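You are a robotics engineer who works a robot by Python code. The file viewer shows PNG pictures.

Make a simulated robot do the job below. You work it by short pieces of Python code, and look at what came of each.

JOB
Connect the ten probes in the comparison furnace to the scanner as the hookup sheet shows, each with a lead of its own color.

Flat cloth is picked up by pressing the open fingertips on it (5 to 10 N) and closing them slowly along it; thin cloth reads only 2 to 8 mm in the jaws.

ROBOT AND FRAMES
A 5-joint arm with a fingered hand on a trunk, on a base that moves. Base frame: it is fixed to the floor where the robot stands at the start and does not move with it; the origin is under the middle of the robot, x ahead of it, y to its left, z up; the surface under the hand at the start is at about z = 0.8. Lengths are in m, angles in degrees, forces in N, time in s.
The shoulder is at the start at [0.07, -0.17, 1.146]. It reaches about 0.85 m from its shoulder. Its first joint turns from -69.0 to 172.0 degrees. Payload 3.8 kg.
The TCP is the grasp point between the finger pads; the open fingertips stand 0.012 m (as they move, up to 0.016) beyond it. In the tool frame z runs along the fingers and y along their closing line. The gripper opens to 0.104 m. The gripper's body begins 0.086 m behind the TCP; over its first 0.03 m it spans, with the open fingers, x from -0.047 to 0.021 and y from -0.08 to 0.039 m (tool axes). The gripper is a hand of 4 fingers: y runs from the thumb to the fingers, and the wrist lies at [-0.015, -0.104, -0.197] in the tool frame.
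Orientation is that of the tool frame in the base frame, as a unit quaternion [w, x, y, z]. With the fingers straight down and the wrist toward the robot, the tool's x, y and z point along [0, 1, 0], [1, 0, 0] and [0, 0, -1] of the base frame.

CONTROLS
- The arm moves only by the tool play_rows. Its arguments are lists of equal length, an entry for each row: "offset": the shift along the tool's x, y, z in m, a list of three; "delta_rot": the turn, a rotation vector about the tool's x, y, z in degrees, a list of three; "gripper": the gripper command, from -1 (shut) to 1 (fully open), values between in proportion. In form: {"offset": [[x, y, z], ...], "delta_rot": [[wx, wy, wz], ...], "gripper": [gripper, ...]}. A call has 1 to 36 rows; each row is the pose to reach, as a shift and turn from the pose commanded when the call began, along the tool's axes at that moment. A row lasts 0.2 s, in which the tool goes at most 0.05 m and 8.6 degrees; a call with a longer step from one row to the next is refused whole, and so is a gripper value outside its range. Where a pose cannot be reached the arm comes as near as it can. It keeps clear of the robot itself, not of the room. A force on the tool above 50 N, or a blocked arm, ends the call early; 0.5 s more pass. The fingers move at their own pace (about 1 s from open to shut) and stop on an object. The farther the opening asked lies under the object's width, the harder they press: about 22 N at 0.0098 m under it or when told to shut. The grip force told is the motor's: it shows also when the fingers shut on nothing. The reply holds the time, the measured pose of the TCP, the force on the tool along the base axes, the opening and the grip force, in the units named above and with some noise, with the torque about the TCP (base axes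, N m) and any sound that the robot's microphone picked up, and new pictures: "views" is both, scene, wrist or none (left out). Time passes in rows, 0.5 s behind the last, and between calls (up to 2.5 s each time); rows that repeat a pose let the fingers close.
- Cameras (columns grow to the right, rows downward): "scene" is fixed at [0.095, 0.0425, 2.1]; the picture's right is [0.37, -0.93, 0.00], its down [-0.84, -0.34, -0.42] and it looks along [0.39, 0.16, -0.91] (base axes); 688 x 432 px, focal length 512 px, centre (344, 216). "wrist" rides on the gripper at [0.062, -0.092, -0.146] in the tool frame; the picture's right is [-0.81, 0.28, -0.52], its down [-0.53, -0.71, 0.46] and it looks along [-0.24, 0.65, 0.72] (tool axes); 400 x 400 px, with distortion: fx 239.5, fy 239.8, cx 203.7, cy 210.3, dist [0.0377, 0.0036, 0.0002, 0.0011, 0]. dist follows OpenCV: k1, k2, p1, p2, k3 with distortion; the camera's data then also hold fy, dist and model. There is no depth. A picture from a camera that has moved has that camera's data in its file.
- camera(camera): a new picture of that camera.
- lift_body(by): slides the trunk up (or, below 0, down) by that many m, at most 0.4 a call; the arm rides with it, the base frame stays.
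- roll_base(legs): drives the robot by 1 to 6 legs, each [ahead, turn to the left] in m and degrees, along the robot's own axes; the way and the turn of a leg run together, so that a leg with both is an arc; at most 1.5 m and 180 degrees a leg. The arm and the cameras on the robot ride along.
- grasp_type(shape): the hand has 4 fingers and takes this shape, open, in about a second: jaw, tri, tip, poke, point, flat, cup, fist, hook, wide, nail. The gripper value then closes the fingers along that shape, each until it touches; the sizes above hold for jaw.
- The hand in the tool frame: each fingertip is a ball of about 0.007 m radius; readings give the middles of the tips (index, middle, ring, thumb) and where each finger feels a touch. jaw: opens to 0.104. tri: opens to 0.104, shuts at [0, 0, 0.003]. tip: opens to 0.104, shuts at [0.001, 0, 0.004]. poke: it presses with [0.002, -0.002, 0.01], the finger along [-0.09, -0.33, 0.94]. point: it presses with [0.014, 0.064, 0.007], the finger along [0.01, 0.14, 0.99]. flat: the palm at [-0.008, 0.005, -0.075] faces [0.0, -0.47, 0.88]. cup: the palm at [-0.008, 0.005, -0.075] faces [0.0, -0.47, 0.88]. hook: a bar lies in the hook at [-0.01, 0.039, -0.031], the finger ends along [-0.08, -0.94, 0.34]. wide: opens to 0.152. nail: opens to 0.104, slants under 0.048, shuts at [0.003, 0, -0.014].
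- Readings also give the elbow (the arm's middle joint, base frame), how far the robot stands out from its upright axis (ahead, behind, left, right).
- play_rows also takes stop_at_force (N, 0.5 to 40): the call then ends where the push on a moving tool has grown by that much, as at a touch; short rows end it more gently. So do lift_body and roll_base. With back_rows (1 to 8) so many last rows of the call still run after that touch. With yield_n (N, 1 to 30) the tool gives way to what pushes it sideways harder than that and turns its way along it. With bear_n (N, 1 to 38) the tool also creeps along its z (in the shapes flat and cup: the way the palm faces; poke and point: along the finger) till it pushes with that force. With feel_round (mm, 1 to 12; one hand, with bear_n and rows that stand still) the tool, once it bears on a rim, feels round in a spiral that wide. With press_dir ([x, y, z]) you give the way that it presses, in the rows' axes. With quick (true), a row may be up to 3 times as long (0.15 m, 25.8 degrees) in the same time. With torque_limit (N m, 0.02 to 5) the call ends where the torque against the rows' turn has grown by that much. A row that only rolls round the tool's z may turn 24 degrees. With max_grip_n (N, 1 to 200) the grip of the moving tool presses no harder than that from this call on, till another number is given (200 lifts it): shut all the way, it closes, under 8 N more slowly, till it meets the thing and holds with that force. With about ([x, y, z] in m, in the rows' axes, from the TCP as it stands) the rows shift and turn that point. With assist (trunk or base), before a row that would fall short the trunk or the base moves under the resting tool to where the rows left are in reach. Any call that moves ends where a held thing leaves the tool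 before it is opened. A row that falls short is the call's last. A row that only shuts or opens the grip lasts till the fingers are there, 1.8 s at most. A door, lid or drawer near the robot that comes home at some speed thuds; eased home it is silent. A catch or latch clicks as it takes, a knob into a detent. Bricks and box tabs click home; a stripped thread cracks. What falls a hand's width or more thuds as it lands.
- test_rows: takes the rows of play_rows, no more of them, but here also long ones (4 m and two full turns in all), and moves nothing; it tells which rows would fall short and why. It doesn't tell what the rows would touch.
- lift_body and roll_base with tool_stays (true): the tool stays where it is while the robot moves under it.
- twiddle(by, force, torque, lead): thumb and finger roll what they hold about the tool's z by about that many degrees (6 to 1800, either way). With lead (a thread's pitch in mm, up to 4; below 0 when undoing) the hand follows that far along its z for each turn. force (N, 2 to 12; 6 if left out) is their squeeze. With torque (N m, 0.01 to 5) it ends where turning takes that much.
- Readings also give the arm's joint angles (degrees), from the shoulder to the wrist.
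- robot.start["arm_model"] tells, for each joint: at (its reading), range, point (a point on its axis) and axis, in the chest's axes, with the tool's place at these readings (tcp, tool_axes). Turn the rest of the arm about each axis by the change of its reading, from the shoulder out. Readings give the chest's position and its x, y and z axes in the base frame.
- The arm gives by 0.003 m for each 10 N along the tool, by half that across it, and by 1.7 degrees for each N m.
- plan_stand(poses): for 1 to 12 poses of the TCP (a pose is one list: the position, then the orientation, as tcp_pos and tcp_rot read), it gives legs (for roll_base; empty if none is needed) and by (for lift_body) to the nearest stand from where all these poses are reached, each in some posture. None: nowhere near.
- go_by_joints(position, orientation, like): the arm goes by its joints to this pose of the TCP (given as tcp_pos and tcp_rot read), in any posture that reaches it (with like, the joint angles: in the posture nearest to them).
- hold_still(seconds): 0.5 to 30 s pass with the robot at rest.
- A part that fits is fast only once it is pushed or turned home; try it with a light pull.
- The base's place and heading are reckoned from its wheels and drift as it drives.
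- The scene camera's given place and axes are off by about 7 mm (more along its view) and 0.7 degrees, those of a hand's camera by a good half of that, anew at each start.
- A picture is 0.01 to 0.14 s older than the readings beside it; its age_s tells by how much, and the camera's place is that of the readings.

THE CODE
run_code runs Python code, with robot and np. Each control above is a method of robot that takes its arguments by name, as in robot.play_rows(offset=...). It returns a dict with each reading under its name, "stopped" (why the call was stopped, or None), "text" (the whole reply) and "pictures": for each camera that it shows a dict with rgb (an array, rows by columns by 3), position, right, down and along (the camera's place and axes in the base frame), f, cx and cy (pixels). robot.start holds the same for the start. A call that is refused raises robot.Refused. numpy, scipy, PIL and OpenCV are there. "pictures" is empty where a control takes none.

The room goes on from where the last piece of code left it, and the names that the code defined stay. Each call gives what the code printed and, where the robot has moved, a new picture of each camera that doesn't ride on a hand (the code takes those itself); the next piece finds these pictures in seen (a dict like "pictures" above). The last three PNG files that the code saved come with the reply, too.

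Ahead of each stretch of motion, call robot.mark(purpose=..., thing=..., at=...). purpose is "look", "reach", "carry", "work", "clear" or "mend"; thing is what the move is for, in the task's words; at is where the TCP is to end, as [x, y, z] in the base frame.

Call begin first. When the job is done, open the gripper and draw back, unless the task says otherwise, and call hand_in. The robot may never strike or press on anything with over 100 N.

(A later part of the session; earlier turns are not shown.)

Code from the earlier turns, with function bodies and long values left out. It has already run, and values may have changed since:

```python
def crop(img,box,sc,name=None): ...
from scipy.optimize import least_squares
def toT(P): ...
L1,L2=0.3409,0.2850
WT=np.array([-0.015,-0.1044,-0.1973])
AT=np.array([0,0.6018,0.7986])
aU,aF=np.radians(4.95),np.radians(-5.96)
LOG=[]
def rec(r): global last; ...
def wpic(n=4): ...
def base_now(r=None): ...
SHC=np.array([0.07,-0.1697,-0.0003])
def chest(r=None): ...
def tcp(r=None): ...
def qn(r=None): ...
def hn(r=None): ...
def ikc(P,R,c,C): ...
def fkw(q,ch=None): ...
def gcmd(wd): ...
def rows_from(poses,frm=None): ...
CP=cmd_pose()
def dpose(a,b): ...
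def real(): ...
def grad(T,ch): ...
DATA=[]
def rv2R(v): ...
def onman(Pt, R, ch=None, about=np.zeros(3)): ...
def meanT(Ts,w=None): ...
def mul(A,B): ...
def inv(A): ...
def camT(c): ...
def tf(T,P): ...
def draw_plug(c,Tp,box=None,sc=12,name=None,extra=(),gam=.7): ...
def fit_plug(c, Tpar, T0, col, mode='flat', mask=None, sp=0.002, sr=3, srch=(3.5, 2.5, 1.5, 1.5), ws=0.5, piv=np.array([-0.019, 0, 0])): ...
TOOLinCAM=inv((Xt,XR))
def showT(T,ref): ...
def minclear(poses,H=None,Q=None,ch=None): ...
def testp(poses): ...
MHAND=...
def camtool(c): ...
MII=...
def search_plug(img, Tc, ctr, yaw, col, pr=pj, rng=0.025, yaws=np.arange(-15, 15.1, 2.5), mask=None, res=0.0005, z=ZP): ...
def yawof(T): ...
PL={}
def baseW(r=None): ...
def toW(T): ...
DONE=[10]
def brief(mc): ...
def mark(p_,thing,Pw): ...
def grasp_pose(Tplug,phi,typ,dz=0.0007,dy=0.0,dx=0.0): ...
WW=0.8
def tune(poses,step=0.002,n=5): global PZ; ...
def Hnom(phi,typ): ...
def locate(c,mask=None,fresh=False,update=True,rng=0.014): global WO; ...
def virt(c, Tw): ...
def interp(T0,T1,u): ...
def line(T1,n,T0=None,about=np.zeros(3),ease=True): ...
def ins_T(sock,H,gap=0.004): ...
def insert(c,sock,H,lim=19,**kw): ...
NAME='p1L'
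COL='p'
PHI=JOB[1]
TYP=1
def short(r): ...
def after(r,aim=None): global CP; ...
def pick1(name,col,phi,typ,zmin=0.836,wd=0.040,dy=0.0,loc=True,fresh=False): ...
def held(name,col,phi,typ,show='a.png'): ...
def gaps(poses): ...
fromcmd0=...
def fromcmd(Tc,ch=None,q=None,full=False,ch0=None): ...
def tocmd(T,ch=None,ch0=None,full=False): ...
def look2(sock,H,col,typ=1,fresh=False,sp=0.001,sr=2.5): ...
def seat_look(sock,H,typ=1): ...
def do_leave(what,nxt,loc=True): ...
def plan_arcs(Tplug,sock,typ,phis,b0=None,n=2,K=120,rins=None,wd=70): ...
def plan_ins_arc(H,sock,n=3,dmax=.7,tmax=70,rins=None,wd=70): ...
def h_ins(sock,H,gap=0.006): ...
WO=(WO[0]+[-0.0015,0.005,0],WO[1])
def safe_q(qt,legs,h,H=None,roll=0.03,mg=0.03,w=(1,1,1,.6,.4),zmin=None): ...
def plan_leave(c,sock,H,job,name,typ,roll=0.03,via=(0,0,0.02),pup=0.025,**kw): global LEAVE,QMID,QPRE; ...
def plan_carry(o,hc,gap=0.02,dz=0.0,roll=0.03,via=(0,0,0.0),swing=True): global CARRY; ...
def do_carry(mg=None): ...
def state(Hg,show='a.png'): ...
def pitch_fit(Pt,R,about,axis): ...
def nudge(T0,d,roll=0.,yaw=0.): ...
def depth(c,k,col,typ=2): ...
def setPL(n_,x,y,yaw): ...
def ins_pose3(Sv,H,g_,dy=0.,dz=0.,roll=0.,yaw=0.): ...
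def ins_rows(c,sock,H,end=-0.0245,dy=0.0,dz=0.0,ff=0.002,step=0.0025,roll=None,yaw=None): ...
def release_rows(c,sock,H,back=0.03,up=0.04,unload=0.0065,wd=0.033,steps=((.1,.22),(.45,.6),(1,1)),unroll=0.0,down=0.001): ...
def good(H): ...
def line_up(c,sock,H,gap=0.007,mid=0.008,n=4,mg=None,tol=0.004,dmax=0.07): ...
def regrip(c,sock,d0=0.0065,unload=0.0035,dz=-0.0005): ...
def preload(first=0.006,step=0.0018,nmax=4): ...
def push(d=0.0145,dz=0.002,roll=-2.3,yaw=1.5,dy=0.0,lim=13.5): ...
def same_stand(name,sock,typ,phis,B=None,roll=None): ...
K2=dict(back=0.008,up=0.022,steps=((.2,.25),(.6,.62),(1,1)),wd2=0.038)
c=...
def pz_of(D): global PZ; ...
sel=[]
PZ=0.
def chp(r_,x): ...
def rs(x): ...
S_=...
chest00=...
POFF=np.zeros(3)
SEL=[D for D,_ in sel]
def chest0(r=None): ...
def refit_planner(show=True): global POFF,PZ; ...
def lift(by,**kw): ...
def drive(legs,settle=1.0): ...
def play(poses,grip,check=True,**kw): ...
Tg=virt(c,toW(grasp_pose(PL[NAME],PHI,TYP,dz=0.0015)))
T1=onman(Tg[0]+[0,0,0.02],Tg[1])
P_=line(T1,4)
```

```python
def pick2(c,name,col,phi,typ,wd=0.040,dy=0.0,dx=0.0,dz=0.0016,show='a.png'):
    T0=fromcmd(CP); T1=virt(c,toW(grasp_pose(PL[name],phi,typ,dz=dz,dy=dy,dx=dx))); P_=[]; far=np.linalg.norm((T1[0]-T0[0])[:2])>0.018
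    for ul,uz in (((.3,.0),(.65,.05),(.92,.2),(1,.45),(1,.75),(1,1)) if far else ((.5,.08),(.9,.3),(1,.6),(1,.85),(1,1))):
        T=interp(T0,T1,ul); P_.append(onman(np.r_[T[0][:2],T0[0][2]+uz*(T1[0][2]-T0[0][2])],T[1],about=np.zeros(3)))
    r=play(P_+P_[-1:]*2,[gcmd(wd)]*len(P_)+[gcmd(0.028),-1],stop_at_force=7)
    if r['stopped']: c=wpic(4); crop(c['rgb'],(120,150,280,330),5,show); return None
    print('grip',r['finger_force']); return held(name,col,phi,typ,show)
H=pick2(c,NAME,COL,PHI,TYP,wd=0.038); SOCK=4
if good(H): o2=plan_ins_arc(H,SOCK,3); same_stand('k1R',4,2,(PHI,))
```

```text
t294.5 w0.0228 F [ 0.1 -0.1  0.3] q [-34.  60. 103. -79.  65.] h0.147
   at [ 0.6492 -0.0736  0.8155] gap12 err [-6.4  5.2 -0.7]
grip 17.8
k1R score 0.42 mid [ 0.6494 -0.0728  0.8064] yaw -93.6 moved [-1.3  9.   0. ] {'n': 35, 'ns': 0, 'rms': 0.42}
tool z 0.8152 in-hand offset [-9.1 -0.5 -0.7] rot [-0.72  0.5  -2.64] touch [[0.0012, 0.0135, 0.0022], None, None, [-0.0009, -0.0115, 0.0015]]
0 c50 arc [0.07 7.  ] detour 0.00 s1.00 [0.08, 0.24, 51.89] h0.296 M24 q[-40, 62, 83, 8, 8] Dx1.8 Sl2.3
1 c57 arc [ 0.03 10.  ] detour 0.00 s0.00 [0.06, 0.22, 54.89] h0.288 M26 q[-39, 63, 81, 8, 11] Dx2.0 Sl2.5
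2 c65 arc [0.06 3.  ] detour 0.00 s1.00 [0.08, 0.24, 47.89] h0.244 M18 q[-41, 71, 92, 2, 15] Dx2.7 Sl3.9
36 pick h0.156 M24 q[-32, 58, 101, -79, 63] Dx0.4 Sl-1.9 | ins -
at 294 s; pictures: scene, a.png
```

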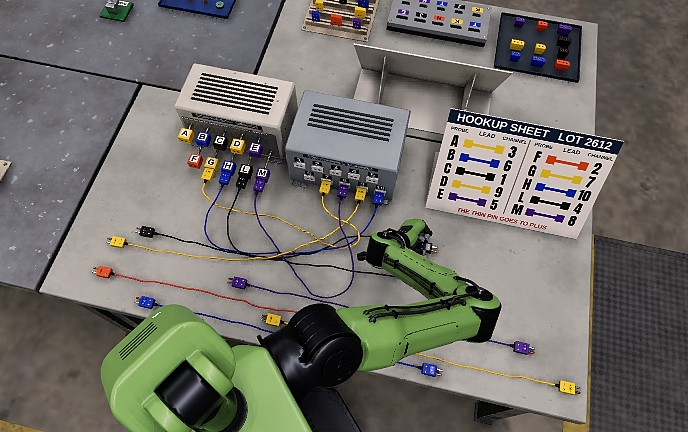

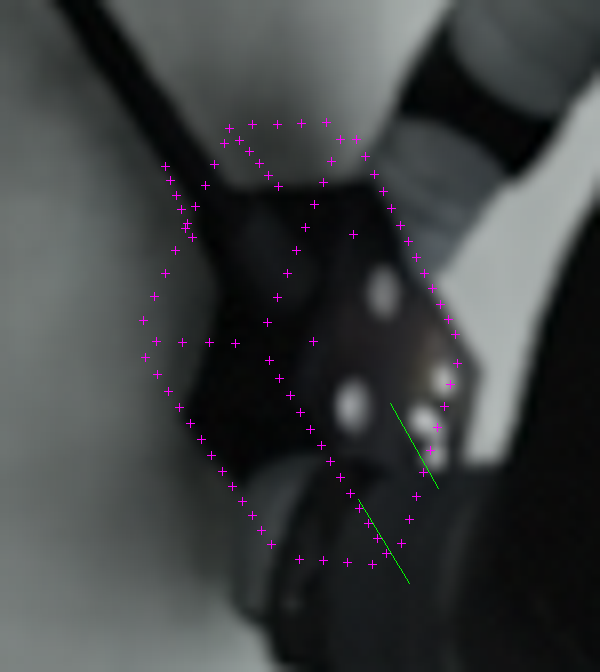

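```python
def held(name,col,phi,typ,show='a.png'):
    c=wpic(6); c['Tw']=mul(WO,camT(c)); Tn=mul(c['Tw'],TOOLinCAM); mk=MHAND if typ==1 else MII; Hn=Hnom(phi,typ); m=tf(PL[name],[-.017,0,0]); R=PL[name][1]
    ctr=tf(Tn,[0,0,.008]); m2=m+R[:,1]*((ctr-m)@R[:,1]); fits=[]
    for T0 in ((m2+R@[.017,0,0],R),search_plug(c['rgb'],c['Tw'],m2,yawof(PL[name]),col,rng=0.004,mask=mk)[0]):
        T,info=fit_plug(c,inv(c['Tw']),T0,col,'flat',mk); fits.append((info['rms']-.15*info['ns']-.004*info['n'],T,info))
    _,Tp,info=min(fits,key=lambda x:x[0]); H=mul(inv(Tn),Tp); draw_plug(c,mul(TOOLinCAM,H),sc=6,name=show)
    print({k:info[k] for k in('n','ns','rms')},'tool z %.4f'%Tn[0][2],'in-hand offset',(Hn[1].T@(tf(H,[-.019,0,0])-tf(Hn,[-.019,0,0]))*1e3).round(1),'rot',showT(H,Hn[1])[-1]); return H
H=held(NAME,COL,PHI,TYP); o2=plan_ins_arc(H,SOCK,3)
```

```text
{'n': 29, 'ns': 2, 'rms': 0.34} tool z 0.8152 in-hand offset [-0.7 -0.7 -0.8] rot [-0.71  0.53  1.48]
0 c45 arc [0.07 6.  ] detour 0.00 s1.00 [0.08, 0.24, 50.89] h0.301 M22 q[-38, 59, 86, 3, 7] Dx1.6 Sl1.9
1 c50 arc [0.03 9.  ] detour 0.00 s0.25 [0.06, 0.21, 53.89] h0.292 M23 q[-37, 61, 84, 2, 11] Dx1.7 Sl1.9
2 c58 arc [-0.03 13.  ] detour 0.00 s0.00 [0.02, 0.17, 57.89] h0.269 M24 q[-36, 66, 82, 0, 18] Dx2.0 Sl2.1
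at 294 s; pictures: a.png
```

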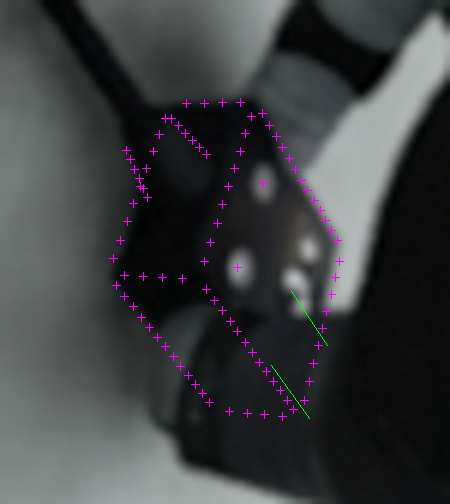

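```python
mark('carry','right plug of the first black lead, to channel 4',ins_T(SOCK,H,0)[0])
hc=o2[0][2]+0.005; r=lift(hc-hn()); print('grip',r['finger_force']); plan_carry(o2[0],hc,gap=0.024)
```

```text
t296.9 w0.0226 F [-0.5  0.3 -0.2] q [-35.  61. 104. -80.  66.] h0.306
   at [ 0.6536 -0.0805  0.9739] gap18 err [ 4.3 -7.  -1.1]
grip 17.5
stage q [-45.  64.  91.  -1.  13.] plug [-0.024  0.     0.   ] [-3.2   4.15  1.77]
safe q [-45.  64.  91.  -1.  13.] target [-45.  64.  91.  -1.  13.]
legs [[0.07, 6.0]] end [ 0.0842  0.2441 50.8894] hand [[0.64, 0.03, 0.93], [0.67, 0.09, 0.93], [0.7, 0.15, 0.93]] leg dist 0.617 max bx 0.084 clear {'scan': (0.024, 13)}
rows 16 q0 [-34.  60. 102. -80.  65.] q1 [-45.  64.  91.  -1.  13.] qmin [-45.  60.  91. -79.  13.] qmax [-34.  66. 103.  -1.  64.] clear {}
  path [[0.659, -0.084, 0.971], [0.66, -0.064, 0.96], [0.66, -0.04, 0.948], [0.659, -0.014, 0.936], [0.656, 0.013, 0.926], [0.652, 0.03, 0.924], [0.652, 0.03, 0.924]]
   every row is in reach
h ins 0.295 gaps [24, 24, 21, 16, 15, 17, 19, 21, 21]
at 297 s; pictures: scene
```

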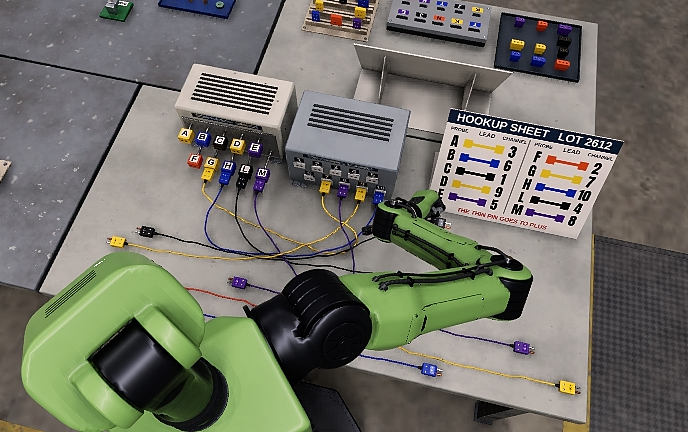

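```python
r=do_carry(); c,H2=look2(SOCK,H,COL,2,fresh=True,sp=0.001,sr=2); crop(c['rgb'],(0,0,400,400),1,'b.png')
```

```text
t300.7 w0.0202 F [ 0.  -1.   0.1] q [-45.  63.  91.  -0.  12.] h0.306
   at [0.6453 0.0295 0.9224] gap21 err [-6.6 -0.4 -1.9]
grip 18.3
t302.3 w0.0202 F [-0.2 -0.2 -1. ] q [-45.  64.  89.   2.  12.] h0.307
   at [0.7005 0.1442 0.929 ] gap13
  base [ 0.0867  0.2465 51.3894] roll 0.0228 pitch -0.0001 poff [12.  5.  5.]
grip 18.3
coarse [2. 2. 0.] 14.8
{'ne': 249, 'holes': ['5+', '5-', '6+', '6-'], 'mad': 0.26, 'shift': array([-1.7, -0.5,  0.7]), 'rot': array([-0.11, -0.15, -0.  ]), 'sd': array([0.3 , 0.05, 0.14])}
  WO change at hand [0.3 1.5 0.7] yaw -0.00
in-hand offset [-0.4  0.1 -0.8] rot [-1.74  1.52 -0.47] {'n': 27, 'ns': 2, 'rms': 0.47} tips in plug frame [[-22.3, 17.8, 5.9], [-23.5, -17.3, 6.4]]
old H pins [-23.5  -3.2  12.3] rot [-2.98  4.42  2.01]
new H pins [-23.3  -3.6  11.7] rot [-4.09  5.36  0.08]
square at end [ 1.23 -2.74 -1.77] h [np.float64(0.28)] now 0.307
at 304 s; pictures: scene, a.png, b.png
```

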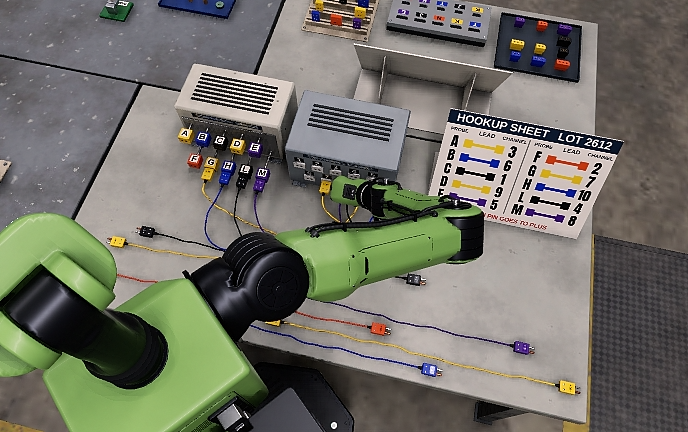

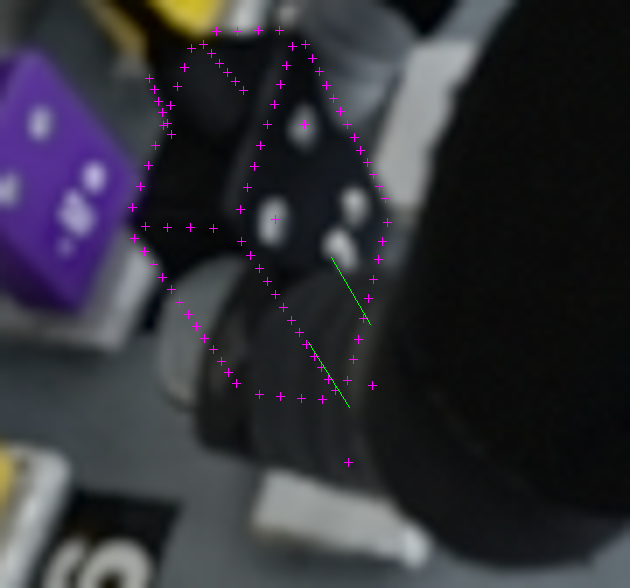

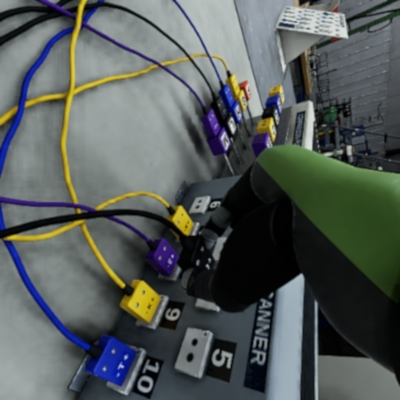

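```python
H=meanT([H,H2]); r=line_up(c,SOCK,H,mg=200,tol=0.006); c,H2=look2(SOCK,H,COL,2,sp=0.0007,sr=1.5)
```

```text
h 0.294 by -0.013 {'scan': (0.007, 13, 3)} end {'scan': (0.007, 13), 'plugs': (0.052, 12)} gaps [12, 12, 13, 13, 13] rot [0.   3.58 0.  ] q [-42.  63.  84.   7.  13.]
t304.9 w0.0200 F [-0.1  0.2  0.3] q [-42.  62.  84.   8.  13.] h0.307
   at [0.7172 0.1478 0.9277] gap14 err [-6.6 -3.1 -4.8]
t305.8 w0.0199 F [ 0.6 -0.4  0.1] q [-41.  61.  83.   8.  12.] h0.294
   at [0.717  0.1485 0.917 ] gap12 err [-0.2  0.7  2.3]
grip 21.8
{'ne': 257, 'holes': ['5+', '5-', '6+', '6-'], 'mad': 0.26, 'shift': array([ 0.7, -1.4, -0.9]), 'rot': array([-0.09, -0.36,  0.03]), 'sd': array([0.24, 0.05, 0.1 ])}
  WO change at hand [ 0.7 -1.4 -0.9] yaw 0.03
in-hand offset [-0.1 -0.8 -0.3] rot [-1.06  0.99  1.64] {'n': 31, 'ns': 2, 'rms': 0.45} tips in plug frame [[-21.4, 17.1, 6.0], [-23.9, -16.8, 6.7]]
old H pins [-6.4 -1.1  0.4] rot [ 0.12  3.06 -0.17]
new H pins [-6.  -0.9  0.9] rot [0.31 3.02 0.96]
square at end [ 0.67 -1.23 -0.62] h [np.float64(0.277)] now 0.294
at 306 s; pictures: scene, a.png
```

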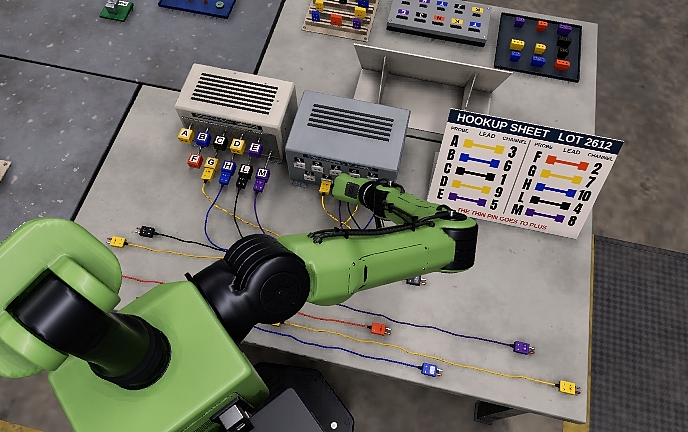

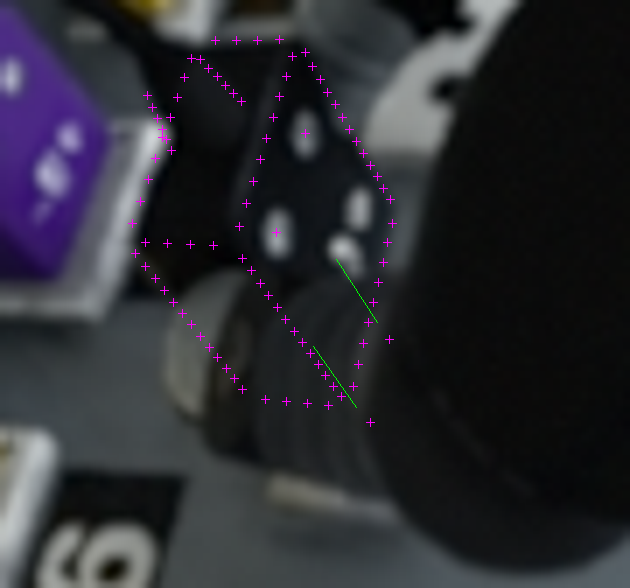

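```python
H=meanT([H,H2]); mark('work','black plug into channel 4',ins_T(SOCK,H,0)[0])
r=insert(c,SOCK,H,end=-0.0255,ff=0.002,lim=21); print(r['finger_force'],toT(r['ft_torque']).round(2)); c=seat_look(SOCK,H); depth(c,SOCK,COL)
```

```text
firm pitch [ 1.6 -5.9] gaps [10, 10]
t308.9 w0.0213 F [-17.3  -0.4   0.3] q [-36.  58.  81.   6.   1.] h0.294
   at [0.7389 0.1487 0.9159] gap14 err [-14.2  -1.2  -4.3]
F [-17.3  -0.4   0.3] cmd gap [0.0243 0.0005 0.007 ]
21.6 [-0.09  0.09  0.01]
{'ne': 278, 'holes': ['1+', '1-', '5+', '5-', '6+', '6-'], 'mad': 0.24, 'shift': array([-0.1,  1.1, -0.6]), 'rot': array([-0.09, -0.27, -0.04]), 'sd': array([0.17, 0.04, 0.06])}
  WO change at hand [-0.1  1.1 -0.6] yaw -0.04
tool-based pins [16.8  3.   4.6]
depth in 4 11.0 mm rms 0.36 n 23
at 309 s; pictures: scene, b.png
```

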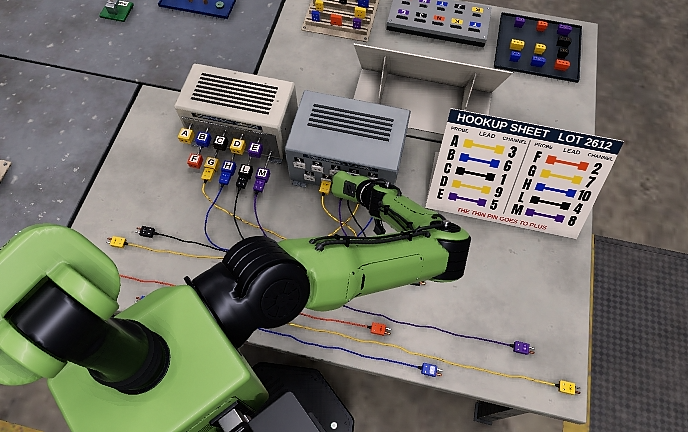

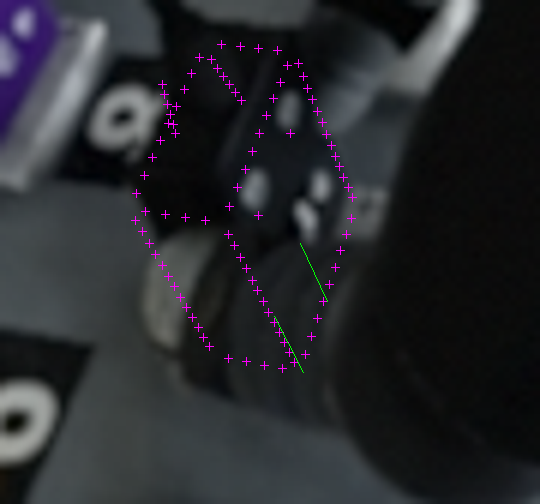

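```python
r=push(d=0.0065,dz=0.0006,roll=-2.5,yaw=0.3,lim=8); c=seat_look(SOCK,H); depth(c,SOCK,COL); print(last['fingertips'][0],last['fingertips'][3])
```

```text
t310.0 w0.0218 F [-19.2  -1.8   2.5] q [-35.  57.  81.   3.  -3.] h0.294 HEARD snap
   at [0.747  0.1511 0.914 ] gap15 err [-11.4   0.8  -7.7]
   grip 22.0 torque [-0.04  0.11  0.02]
{'ne': 278, 'holes': ['1+', '1-', '5+', '5-', '6+', '6-'], 'mad': 0.25, 'shift': array([-1.6, -0.8,  0.2]), 'rot': array([-0.11, -0.15, -0.13]), 'sd': array([0.16, 0.04, 0.06])}
  WO change at hand [-1.6 -0.8  0.2] yaw -0.13
tool-based pins [22.8  3.1  6.4]
depth in 4 15.3 mm rms 0.24 n 31
[0.0013, 0.0164, 0.0032] [0.006, -0.0177, 0.0019]
at 310 s; pictures: scene, b.png
```

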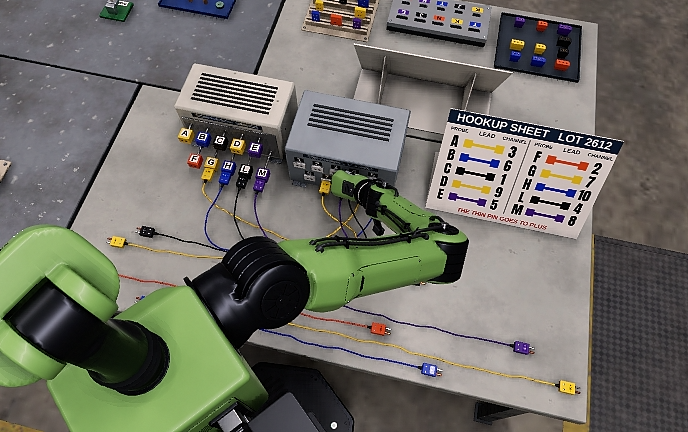

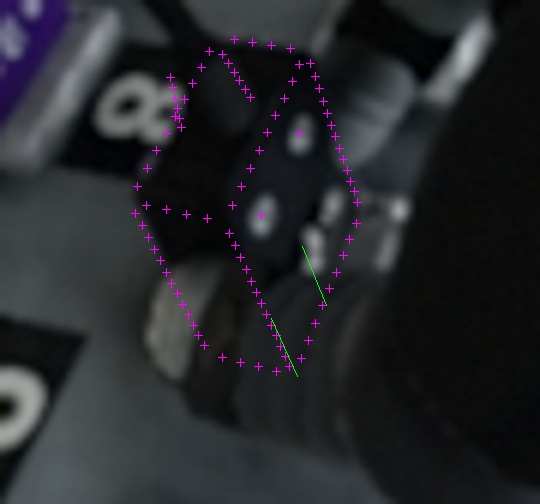

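```python
DONE.append(SOCK); setPL('p2L',0.438,0.382,yawof(PL['p2L'])); out=plan_arcs(PL['p2L'],'E',1,(18,24,30),K=80)
```

```text
0 c101 phi18 [[-0.23, -2.56], [0.0, 41.42]] [-0.06, 0.08, 90.0] h0.140 M19 q[-37, 55, 120, -80, 132] Dx1.5 Sl-1.6 
      arc [0.44, -36.0] detour 0.00 s0.25 [0.07, 0.49, 54.0] h0.267 M22 q[3, 38, 81, -104, 142] Dx-0.2 Sl-1.0
1 c101 phi18 [[-0.23, -2.56], [0.0, 46.42]] [-0.06, 0.08, 95.0] h0.155 M17 q[-47, 61, 118, -76, 146] Dx1.2 Sl-1.6 
      arc [0.48, -43.5] detour 0.00 s0.00 [0.08, 0.52, 51.5] h0.278 M23 q[1, 39, 80, -100, 141] Dx-0.3 Sl-1.1
2 c87 phi24 [[-0.26, -2.2], [0.0, 41.06]] [-0.08, 0.05, 90.0] h0.127 M16 q[-38, 61, 118, -74, 140] Dx1.1 Sl-1.5 
      arc [0.52, -37.5] detour 0.00 s1.00 [0.08, 0.53, 52.5] h0.271 M19 q[-6, 41, 87, -99, 149] Dx-0.0 Sl-1.3
3 c90 phi24 [[-0.28, 4.41], [0.0, 39.45]] [-0.08, 0.03, 95.0] h0.146 M17 q[-41, 62, 113, -71, 146] Dx1.0 Sl-1.5 
      arc [0.56, -45.0] detour 0.00 s0.00 [0.08, 0.55, 50.0] h0.248 M18 q[-5, 42, 91, -102, 146] Dx-0.1 Sl-1.3
4 c84 phi30 [[-0.31, 4.0], [0.0, 34.86]] [-0.1, 0.0, 90.0] h0.114 M16 q[-31, 60, 112, -69, 138] Dx1.0 Sl-1.4 
      arc [0.56, -36.0] detour 0.03 s1.00 [0.07, 0.52, 54.0] h0.239 M16 q[-9, 45, 92, -101, 155] Dx-0.0 Sl-1.4
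5 c85 phi30 [[-0.29, -1.91], [0.0, 35.77]] [-0.1, 0.03, 85.0] h0.099 M17 q[-27, 56, 116, -71, 130] Dx1.1 Sl-1.4 
      arc [0.5, -28.5] detour 0.06 s1.00 [0.06, 0.49, 56.5] h0.235 M17 q[-7, 44, 91, -103, 155] Dx-0.0 Sl-1.4
at 310 s; pictures: none, as the robot has not moved
```

```python
plan_leave(c,SOCK,H,out[2],'p2L',1,unload=0.009,unroll=4,down=0.002,via=(-0.02,0,0.01),wd=0.032,**K2)
```

```text
pre: h0.134 turn [ 1.41 -1.61  0.26] q [-42.  67. 119. -73. 147.] clear {'table': (0.028, 1)}
safe q [-42.  67. 119. -73. 147.] target [-42.  67. 119. -73. 147.]
legs [[-0.259, -2.196], [0.0, 41.056]] end [-0.08  0.05 90.  ] hand [[0.7, 0.17, 1.0], [0.61, 0.06, 1.0], [0.53, -0.05, 1.0], [0.52, 0.17, 1.0], [0.44, 0.37, 1.0]] leg dist 0.613 max bx 0.086 clear {'scan': (0.05, 0)}
release clear {'scan': (0.002, 5, 0), 'plugs': (-0.0, 1, 0)} 
swing 24 [-48.  67.  87. -73.  17.] [-42.  76. 119.   1. 147.] {'scan': (0.012, 5, 0), 'plugs': (0.021, 0, 0)}
  path [[0.74, 0.149, 0.942], [0.738, 0.151, 0.943], [0.7, 0.169, 0.96], [0.695, 0.171, 0.98], [0.692, 0.175, 0.997], [0.687, 0.177, 1.008]]
29 would fall short: row 11, 12, 13, 14, 15, 16, 17, 18, 19, 20 (row 11: the arm can't take that pose from this posture; short by 0.003 m and 3.0 degrees; another posture of the arm reaches the last pose; with assist the robot looks for a place from which the rows are in reach)
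gaps [8, 7, 2, 3, 7, 8, 5, 1, 1]
at 310 s; pictures: scene
```

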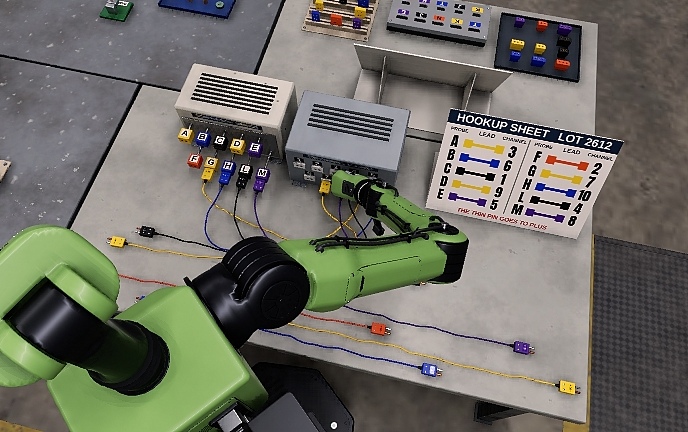

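```python
for D in SEL[8:]:
    r_=D['read']; T=meanT([camtool(D['cam']),tcp(r_),fkw(qn(r_),chest(r_))]); Tv=fromcmd0(D['cmd'],chest(r_),qn(r_)); c0,C0=chest00(r_); d=Tv[0]-T[0]
    f=lambda ch:(lambda g:g[0]/np.sqrt(g[1]@g[1]+g[2]@g[2]/WW**2))(grad(D['cmd'],ch))*1e3; g=grad(D['cmd'],(c0,C0)); n_=g[1]@C0/np.sqrt(g[1]@g[1]+g[2]@g[2]/WW**2)
    c1_,C1=chest(r_); b=base_now(r_); foot=c1_-C1[:,2]*(1.1495+hn(r_))
    print('%.0f'%r_['clock'],'res %.1f'%f((c0,C0)),'with delta %.1f'%f((c0+d,C0)),'delta(base)',(d@C0*1e3).round(0),'n',n_.round(2),'foot-base',((foot-[b[0],b[1],0])@C0*1e3).round(0),'yaw %.2f'%(yawof((0,C1))-b[2]))
```

```text
90 res 0.7 with delta 1.2 delta(base) [2. 3. 1.] n [ 0.65 -0.36 -0.58] foot-base [-2.  2. -1.] yaw 0.04
98 res -5.6 with delta -5.2 delta(base) [0. 1. 1.] n [-0.58 -0.31  0.53] foot-base [ 3.  2. -4.] yaw 0.11
113 res -2.3 with delta -1.0 delta(base) [-3.  1. -0.] n [ 0.26 -0.53  0.47] foot-base [-3.  1.  0.] yaw -0.07
114 res -2.2 with delta -0.5 delta(base) [-4.  2.  0.] n [ 0.26 -0.53  0.47] foot-base [-3.  1. -0.] yaw -0.07
121 res -2.0 with delta -0.8 delta(base) [-4.  1.  1.] n [ 0.21 -0.56  0.46] foot-base [-3.  1.  1.] yaw -0.07
128 res 3.4 with delta 3.4 delta(base) [ 1. -2. -0.] n [-0.57 -0.23  0.58] foot-base [-3.  3. -1.] yaw -0.21
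141 res -2.2 with delta -1.9 delta(base) [-1. -1.  1.] n [ 0.66 -0.23  0.38] foot-base [-0.  1. -1.] yaw -0.05
144 res -2.2 with delta -1.7 delta(base) [-1. -2. -0.] n [ 0.66 -0.23  0.38] foot-base [ 1.  1. -2.] yaw -0.04
150 res 3.8 with delta 2.7 delta(base) [ 1. -0.  2.] n [ 0.57 -0.37  0.35] foot-base [-0.  1. -3.] yaw -0.04
166 res 1.6 with delta 1.2 delta(base) [ 5. -1.  3.] n [-0.27 -0.65  0.4 ] foot-base [-0.  0. -2.] yaw -0.05
170 res 1.8 with delta 1.2 delta(base) [ 5. -1.  4.] n [-0.24 -0.66  0.39] foot-base [-1.  0. -3.] yaw -0.05
187 res 2.8 with delta 2.4 delta(base) [ 5. -1.  0.] n [-0.12 -0.6   0.65] foot-base [-3. -1.  0.] yaw 0.04
188 res 2.5 with delta 2.3 delta(base) [ 5. -1.  0.] n [-0.12 -0.6   0.65] foot-base [-2.  1.  1.] yaw 0.04
193 res 2.5 with delta 2.9 delta(base) [ 5. -1. -0.] n [-0.1  -0.57  0.65] foot-base [-2.  0. -1.] yaw 0.04
196 res 1.4 with delta 1.1 delta(base) [ 5. -0.  1.] n [-0.11 -0.57  0.65] foot-base [-1. -2. -2.] yaw 0.30
203 res 6.3 with delta 5.7 delta(base) [ 6. -3.  4.] n [ 0.55 -0.34 -0.74] foot-base [-1. -1. -2.] yaw 0.29
214 res 4.0 with delta 3.1 delta(base) [ 2. -0.  0.] n [ 0.37 -0.38  0.58] foot-base [-1. -2. -0.] yaw -0.21
217 res 2.9 with delta 1.2 delta(base) [ 3. -3.  1.] n [-0.01 -0.36  0.71] foot-base [-2. -2.  1.] yaw -0.21
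222 res 3.0 with delta 2.1 delta(base) [ 3. -1.  1.] n [-0.09 -0.41  0.67] foot-base [-1. -3. -4.] yaw -0.21
228 res 6.8 with delta 6.8 delta(base) [ 4. -2.  5.] n [ 0.72 -0.1  -0.63] foot-base [ 2. -2. -2.] yaw 0.20
231 res 7.2 with delta 6.1 delta(base) [ 5. -2.  4.] n [ 0.76 -0.08 -0.6 ] foot-base [ 3. -2. -2.] yaw 0.21
254 res 3.1 with delta 1.9 delta(base) [ 1. -0.  1.] n [ 0.17 -0.49  0.63] foot-base [2. 1. 0.] yaw -0.07
256 res 2.3 with delta -0.9 delta(base) [ 1. -3.  3.] n [ 0.05 -0.45  0.61] foot-base [2. 2. 2.] yaw -0.07
261 res 1.4 with delta -2.0 delta(base) [ 1. -2.  4.] n [ 0.01 -0.47  0.59] foot-base [2. 1. 0.] yaw -0.07
268 res 5.6 with delta 5.1 delta(base) [ 5. -3.  4.] n [ 0.69 -0.06 -0.69] foot-base [ 2.  1. -1.] yaw 0.12
270 res 5.8 with delta 4.9 delta(base) [ 5. -4.  4.] n [ 0.66 -0.18 -0.7 ] foot-base [ 2.  2. -2.] yaw 0.12
288 res 0.3 with delta -0.7 delta(base) [5. 2. 3.] n [-0.15 -0.39  0.78] foot-base [ 3. -2. -0.] yaw 0.31
290 res 0.3 with delta -0.3 delta(base) [ 3. -1.  1.] n [-0.15 -0.39  0.78] foot-base [ 3. -2.  1.] yaw 0.31
297 res -0.0 with delta 2.0 delta(base) [11.  9.  4.] n [-0.18 -0.36  0.75] foot-base [ 3. -1. -1.] yaw 0.31
304 res 1.5 with delta 0.5 delta(base) [ 6. -2.  4.] n [ 0.6  -0.2  -0.74] foot-base [-2. -0. -2.] yaw -0.05
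306 res 2.0 with delta 2.4 delta(base) [ 4. -2.  4.] n [ 0.61 -0.25 -0.72] foot-base [-2.  0.  2.] yaw -0.05
at 310 s; pictures: none, as the robot has not moved
```

```python
print(PZ,WW,POFF,L1,L2,aU,aF,SHC,WT,AT)
P0=POFF.copy(); POFF=np.zeros(3); print(rs(np.zeros(7)).round(0)); POFF=P0
print([ (round(D['read']['clock']), np.round(np.linalg.norm(fkw(qn(D['read']),chest(D['read']))[0]-tcp(D['read'])[0])*1e3,1)) for D in SEL[-8:]])
```

```text
0.0 0.8 [0.0127 0.0051 0.0057] 0.3409 0.285 0.08639379797371932 -0.10402162341886204 [ 0.07   -0.1697 -0.0003] [-0.015  -0.1044 -0.1973] [0.     0.6018 0.7986]
[-0. -0. -0.  6.  2.  1.  1.  1.  1. -6. -2. -2. -2.  3. -2. -2.  4.  2.  2.  3.  2.  3.  1.  6.  4.  3.  3.  7.  7.  3.  2.  1.  6.  6.  0.  0.]
[(261, np.float64(2.0)), (268, np.float64(0.8)), (270, np.float64(0.9)), (288, np.float64(1.8)), (290, np.float64(2.3)), (297, np.float64(0.9)), (304, np.float64(2.2)), (306, np.float64(1.9))]
at 310 s; pictures: none, as the robot has not moved
```

```python
def chest0(r=None):
    c0,C0=chest00(r); return c0+C0@POFF+[0,0,PZ],C0
def refit_planner(show=True):
    global POFF,PZ
    PZ=0.; A=[];b=[];w=[]; bn=np.array(SEL[-1]['read']['robot x, y, heading'])
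    for D in SEL[-16:]:
        c0,C0=chest00(D['read']); r0,gp,gr=grad(D['cmd'],(c0,C0)); n_=np.sqrt(gp@gp+gr@gr/WW**2); A.append(gp@C0/n_); b.append(r0/n_)
        w.append(1/0.8 if np.abs(np.array(D['read']['robot x, y, heading'])-bn).dot([100,100,1])<1.5 else 1/7)
    w=np.array(w); A=np.array(A); b=np.array(b); POFF=np.linalg.lstsq(np.r_[A*w[:,None],np.eye(3)/3.],np.r_[b*w,np.array([.004,-.003,-.001])/3.],rcond=None)[0]
    if show: print('   planner offset',(POFF*1e3).round(1),'res',((b-A@POFF)*1e3).round(0)[-6:])
refit_planner(); plan_leave(c,SOCK,H,out[2],'p2L',1,unload=0.009,unroll=4,down=0.002,via=(-0.02,0,0.01),wd=0.032,**K2)
```

```text
planner offset [7.6 0.5 1.4] res [ 2.  1.  1.  0. -2. -1.]
pre: h0.134 turn [ 1.41 -1.61  0.26] q [-42.  67. 119. -73. 147.] clear {'table': (0.028, 1)}
safe q [-42.  67. 119. -73. 147.] target [-42.  67. 119. -73. 147.]
legs [[-0.259, -2.196], [0.0, 41.056]] end [-0.08  0.05 90.  ] hand [[0.7, 0.17, 1.0], [0.61, 0.06, 1.0], [0.53, -0.05, 1.0], [0.52, 0.17, 1.0], [0.44, 0.37, 1.0]] leg dist 0.613 max bx 0.086 clear {'scan': (0.05, 0)}
release clear {'scan': (0.002, 5, 0), 'plugs': (-0.0, 1, 0)} 
swing 24 [-48.  67.  87. -73.  17.] [-42.  76. 119.   1. 147.] {'scan': (0.012, 5, 0), 'plugs': (0.021, 0, 0)}
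  path [[0.74, 0.149, 0.942], [0.738, 0.151, 0.943], [0.7, 0.169, 0.96], [0.695, 0.171, 0.98], [0.692, 0.175, 0.997], [0.687, 0.177, 1.008]]
29 every row is in reach
gaps [7, 6, 2, 2, 5, 5, 2, 1, 1]
at 310 s; pictures: scene
```

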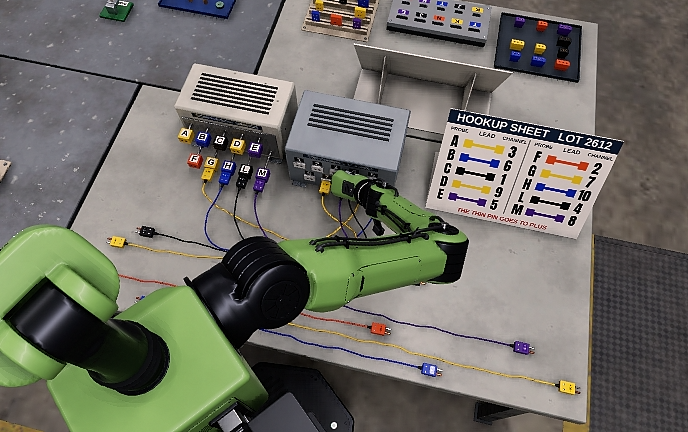

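```python
c=do_leave('black plug in channel 4','left plug of the second purple lead')
if c is not None: c=pick1(NAME,COL,PHI,TYP,wd=0.038,loc=True,zmin=0.838)
```

```text
t311.9 w0.0345 F [-0.4 -0.4 -0.7] q [-43.  67.  86.   3.  13.] h0.294
   at [0.737  0.1503 0.9353] gap13 err [-3.2  1.1 -7. ]
  planner ok for [0.002, 0.004, 0.006]
t317.0 w0.0387 F [ 0.4 -0.7  0.4] q [-44.  69. 120. -74. 150.] h0.294
   at [0.6871 0.1745 1.0091] gap3 err [ 0.2 -2.6  0.7]
t320.9 w0.0387 F [0.5 0.2 0. ] q [-43.  69. 124. -77. 149.] h0.294
   at [0.4283 0.3726 1.016 ] gap9
  base [-0.0861  0.0478 90.2401] roll 0.0394 pitch -0.0001 poff [ 5. -4. -0.]
coarse [ 2. -5.  0.] 15.2
{'ne': 313, 'holes': ['A+', 'A-', 'D+', 'D-'], 'mad': 0.3, 'shift': array([1.4, 0.3, 4.9]), 'rot': array([-0.04,  0.82, -0.11]), 'sd': array([0.63, 0.64, 1.63])}
  WO change at hand [ 3.4 -4.7  4.9] yaw -0.11
h exact [(np.float64(0.127), array([-36.2,  59.2, 116.5, -73.9, 137.5]))] by -0.167
t324.4 w0.0387 F [-0.2 -0.6  0.4] q [-45.  70. 124. -77. 151.] h0.127
   at [0.4318 0.3631 0.8481] gap8 err [ 0.  -4.9 -0.9]
{'ne': 284, 'holes': ['1+', '1-', '2+', '2-', '3+', '6+', '6-', 'A+', 'A-', 'D+', 'D-'], 'mad': 0.18, 'shift': array([-1.9,  0.3,  0.3]), 'rot': array([0.03, 0.06, 0.15]), 'sd': array([0.18, 0.45, 0.65])}
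  WO change at hand [-1.9  0.3  0.3] yaw 0.15
p2L score 0.71 mid [0.4376 0.3781 0.8064] yaw 90.2 moved [-0.4 -3.9  0. ] {'n': 46, 'ns': 2, 'rms': 0.3}
to go [  7.4   6.  -32.7] [-1.61  1.85 -0.7 ] off-square [ 0.08 -0.12  0.  ] M12 {'table': (0.002, 1)}
at 324 s; pictures: scene, b.png, a.png
```

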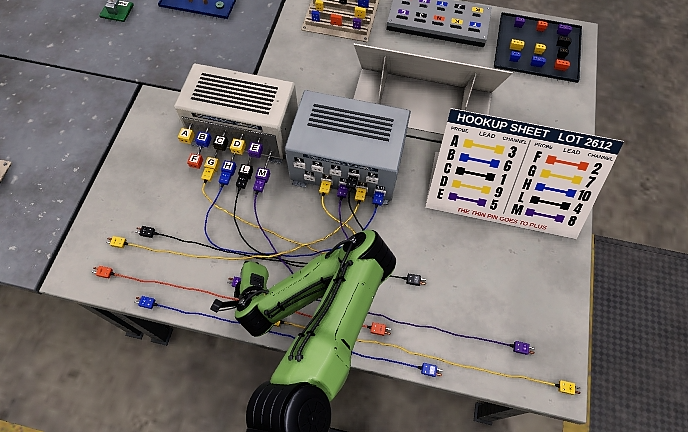

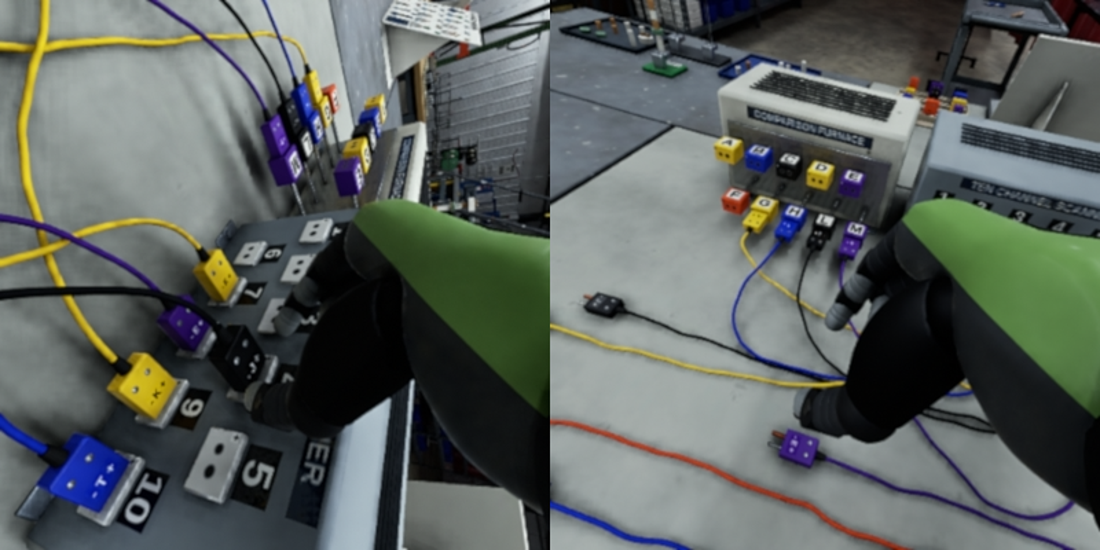

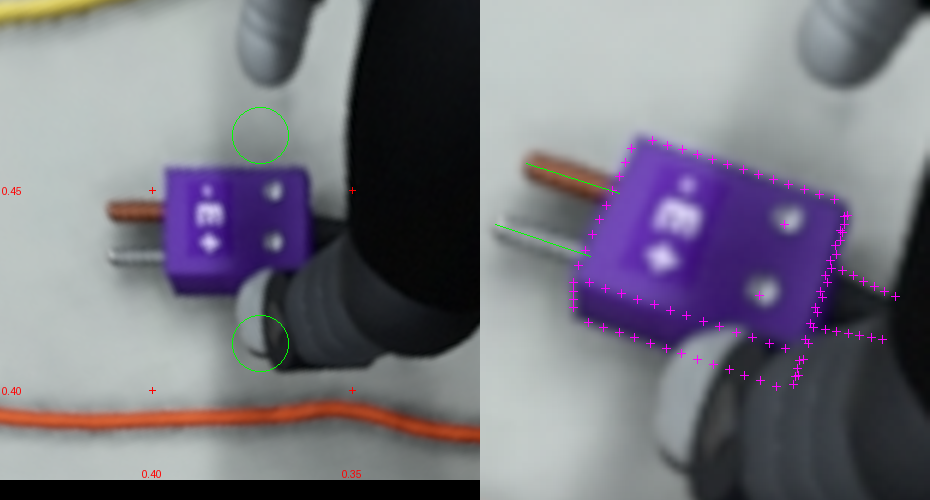

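```python
H=pick2(c,NAME,COL,PHI,TYP,wd=0.038,dz=0.0012); SOCK='E'
if good(H): o2=plan_ins_arc(H,SOCK,3)
```

```text
t326.8 STOPPED: stopped in row 5: the force on the tool changed by as much as was asked; the commanded pose now lies on the row's line, as far along as the tool got w0.0377 F [0.  0.3 2.1] q [-38.  60. 116. -73. 139.] h0.127
    stopped in row 5 : the force on the tool changed by as much as was asked; the commanded pose now lies on the row's line, as far along as the tool got
   at [0.4367 0.3727 0.8153] gap12 err [-0.7 -2.6  0.8]
at 327 s; pictures: scene, a.png
```

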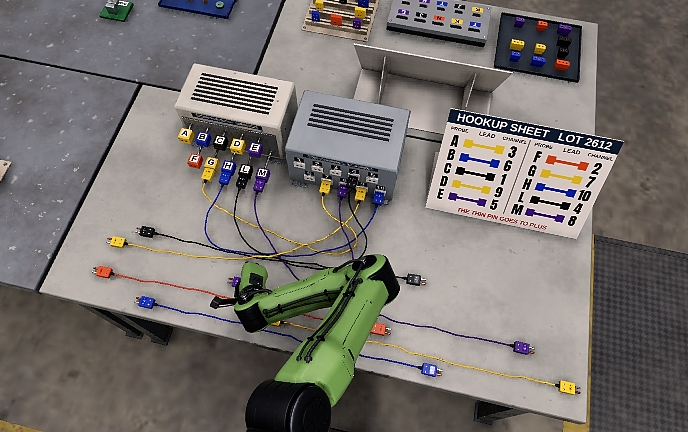

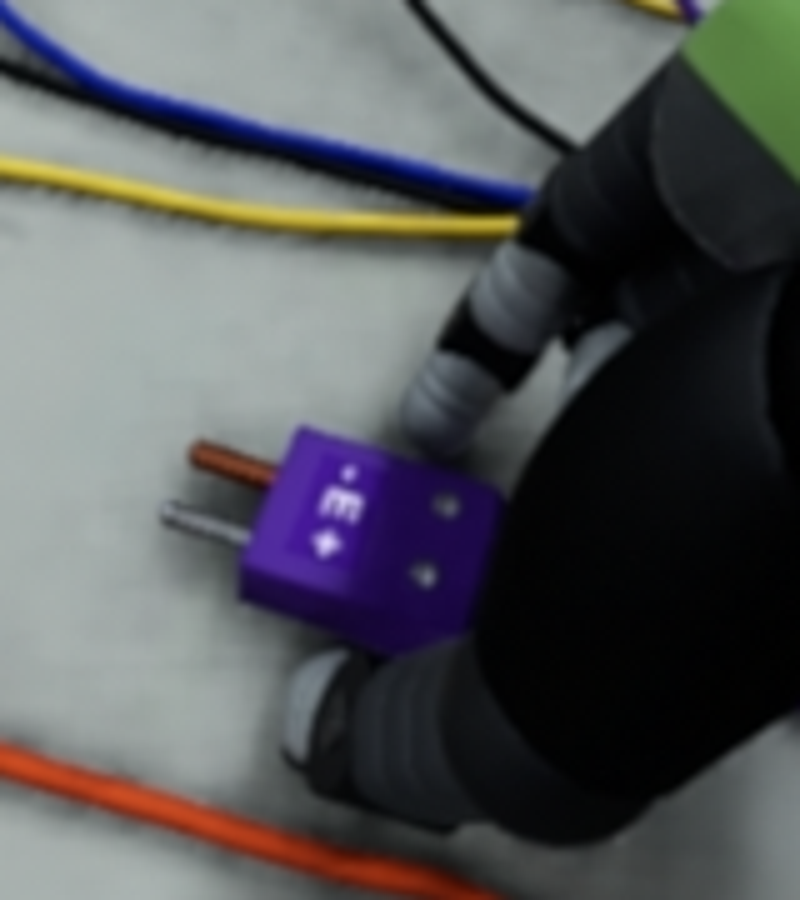

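```python
def close_here(up=0.0014):
    T0=fromcmd(CP); T1=onman(T0[0]+[0,0,up],T0[1]); r=play([T1,T1,T1],[gcmd(0.033),gcmd(0.028),-1]); print('grip',r['finger_force']); return held(NAME,COL,PHI,TYP)
H=close_here()
if good(H): o2=plan_ins_arc(H,SOCK,3)
```

```text
t328.1 w0.0244 F [ 0.1  0.1 -0.1] q [-37.  60. 116. -73. 139.] h0.127
   at [0.4371 0.3736 0.8155] gap11 err [-0.1 -1.8 -1. ]
grip 18.4
{'n': 29, 'ns': 2, 'rms': 0.35} tool z 0.8159 in-hand offset [-2.  -1.2 -1.4] rot [0.07 0.29 0.93]
0 c48 arc [  0.52 -38.  ] detour 0.00 s1.00 [0.08, 0.53, 52.39] h0.256 M19 q[-4, 42, 88, -102, 148] Dx-0.1 Sl-1.3
1 c53 arc [  0.48 -35.  ] detour 0.00 s1.00 [0.05, 0.49, 55.39] h0.256 M21 q[0, 42, 82, -101, 148] Dx-0.3 Sl-1.2
2 c58 arc [  0.44 -33.  ] detour 0.00 s1.00 [0.04, 0.46, 57.39] h0.232 M20 q[5, 42, 80, -104, 146] Dx-0.4 Sl-1.0
at 328 s; pictures: scene, a.png
```

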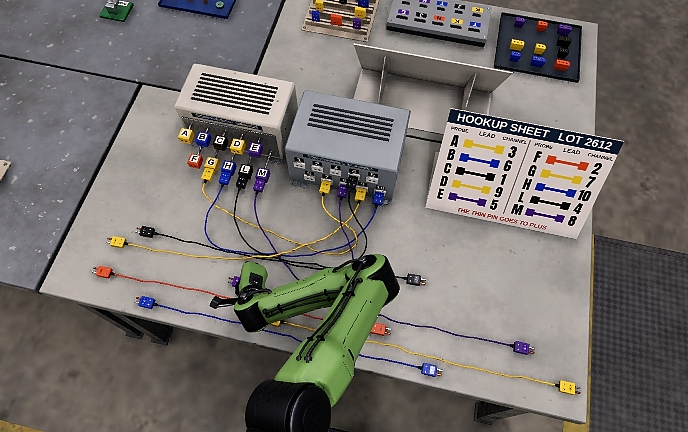

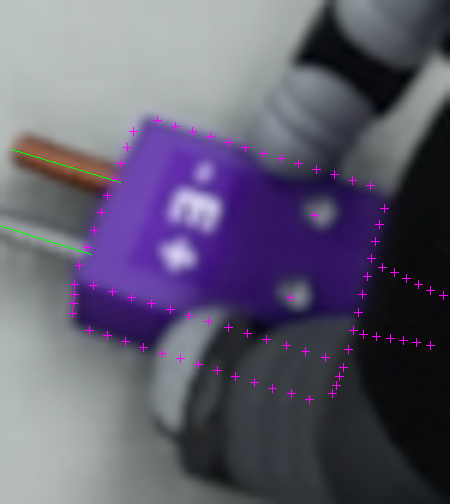

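```python
mark('carry','left plug of the second purple lead, to probe E',ins_T(SOCK,H,0)[0])
hc=o2[0][2]+0.004; r=lift(hc-hn()); print('grip',r['finger_force']); plan_carry(o2[0],hc,gap=0.035,roll=0.022)
```

```text
t330.1 w0.0244 F [ 0.3 -0.9 -0.3] q [-37.  60. 118. -74. 139.] h0.260
   at [0.4387 0.3745 0.9503] gap13 err [1.6 0.9 1.9]
grip 17.8
stage q [ -12.   40.   97. -105.  153.] plug [-0.035  0.     0.   ] [0.23 0.17 0.01]
safe q [ -12.   40.   97. -105.  153.] target [ -12.   40.   97. -105.  153.]
legs [[0.52, -38.0]] end [ 0.0787  0.5269 52.3893] hand [[0.46, 0.35, 0.91], [0.57, 0.41, 0.91], [0.69, 0.43, 0.91]] leg dist 0.382 max bx 0.079 clear {'probeU': (0.041, 13), 'probeL': (0.042, 13), 'plugs': (0.048, 0)}
rows 11 q0 [-37.  60. 117. -73. 139.] q1 [ -12.   40.   97. -105.  153.] qmin [ -36.   40.   97. -105.  139.] qmax [-12.  59. 116. -74. 153.] clear {}
  path [[0.445, 0.374, 0.945], [0.452, 0.369, 0.936], [0.459, 0.362, 0.925], [0.468, 0.355, 0.915], [0.476, 0.348, 0.905], [0.479, 0.344, 0.9], [0.479, 0.344, 0.9]]
   every row is in reach
h ins 0.264 gaps [14, 16, 19, 22, 24, 25, 27, 28, 30, 31, 31, 31]
at 331 s; pictures: scene
```

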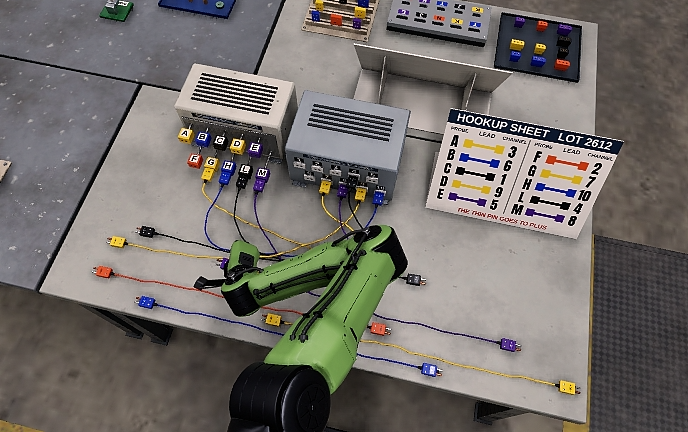

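```python
ARC=o2[0][0]; qm=safe_q(qn(),[ARC],hn(),H,roll=0.03,mg=0.025)
if np.abs(qm-qn()).max()<1.5:
    r=drive([ARC]); c=wpic(4); locate(c,MHAND,fresh=True); crop(c['rgb'],(0,0,400,400),1,'b.png'); print(h_ins(SOCK,H))
```

```text
safe q [-37.  60. 118. -74. 139.] target [-37.  60. 118. -74. 139.]
legs [[0.52, -38.0]] end [ 0.0787  0.5269 52.3893] hand [[0.43, 0.38, 0.95], [0.55, 0.45, 0.95], [0.69, 0.47, 0.95]] leg dist 0.382 max bx 0.079 clear {}
t334.5 w0.0239 F [-0.5  0.6 -1. ] q [-38.  60. 114. -70. 139.] h0.257
   at [0.6917 0.4474 0.9441] gap5
  base [ 0.0849  0.5124 50.8893] roll 0.0223 pitch 0.0002 poff [ 5. -4. -0.]
coarse [1. 6. 0.] 13.4
{'ne': 261, 'holes': ['D+', 'D-'], 'mad': 0.22, 'shift': array([-0.1,  0.4, -0.3]), 'rot': array([-0.09, -0.04,  0.01]), 'sd': array([0.15, 0.09, 0.17])}
  WO change at hand [ 0.9  6.4 -0.3] yaw 0.01
ins [0.09, 0.52, 50.9] h0.227 M11 q[-4, 42, 95, -108, 147] Dx-0.1 Sl-1.2
0.22687126068393992
at 336 s; pictures: scene, b.png
```

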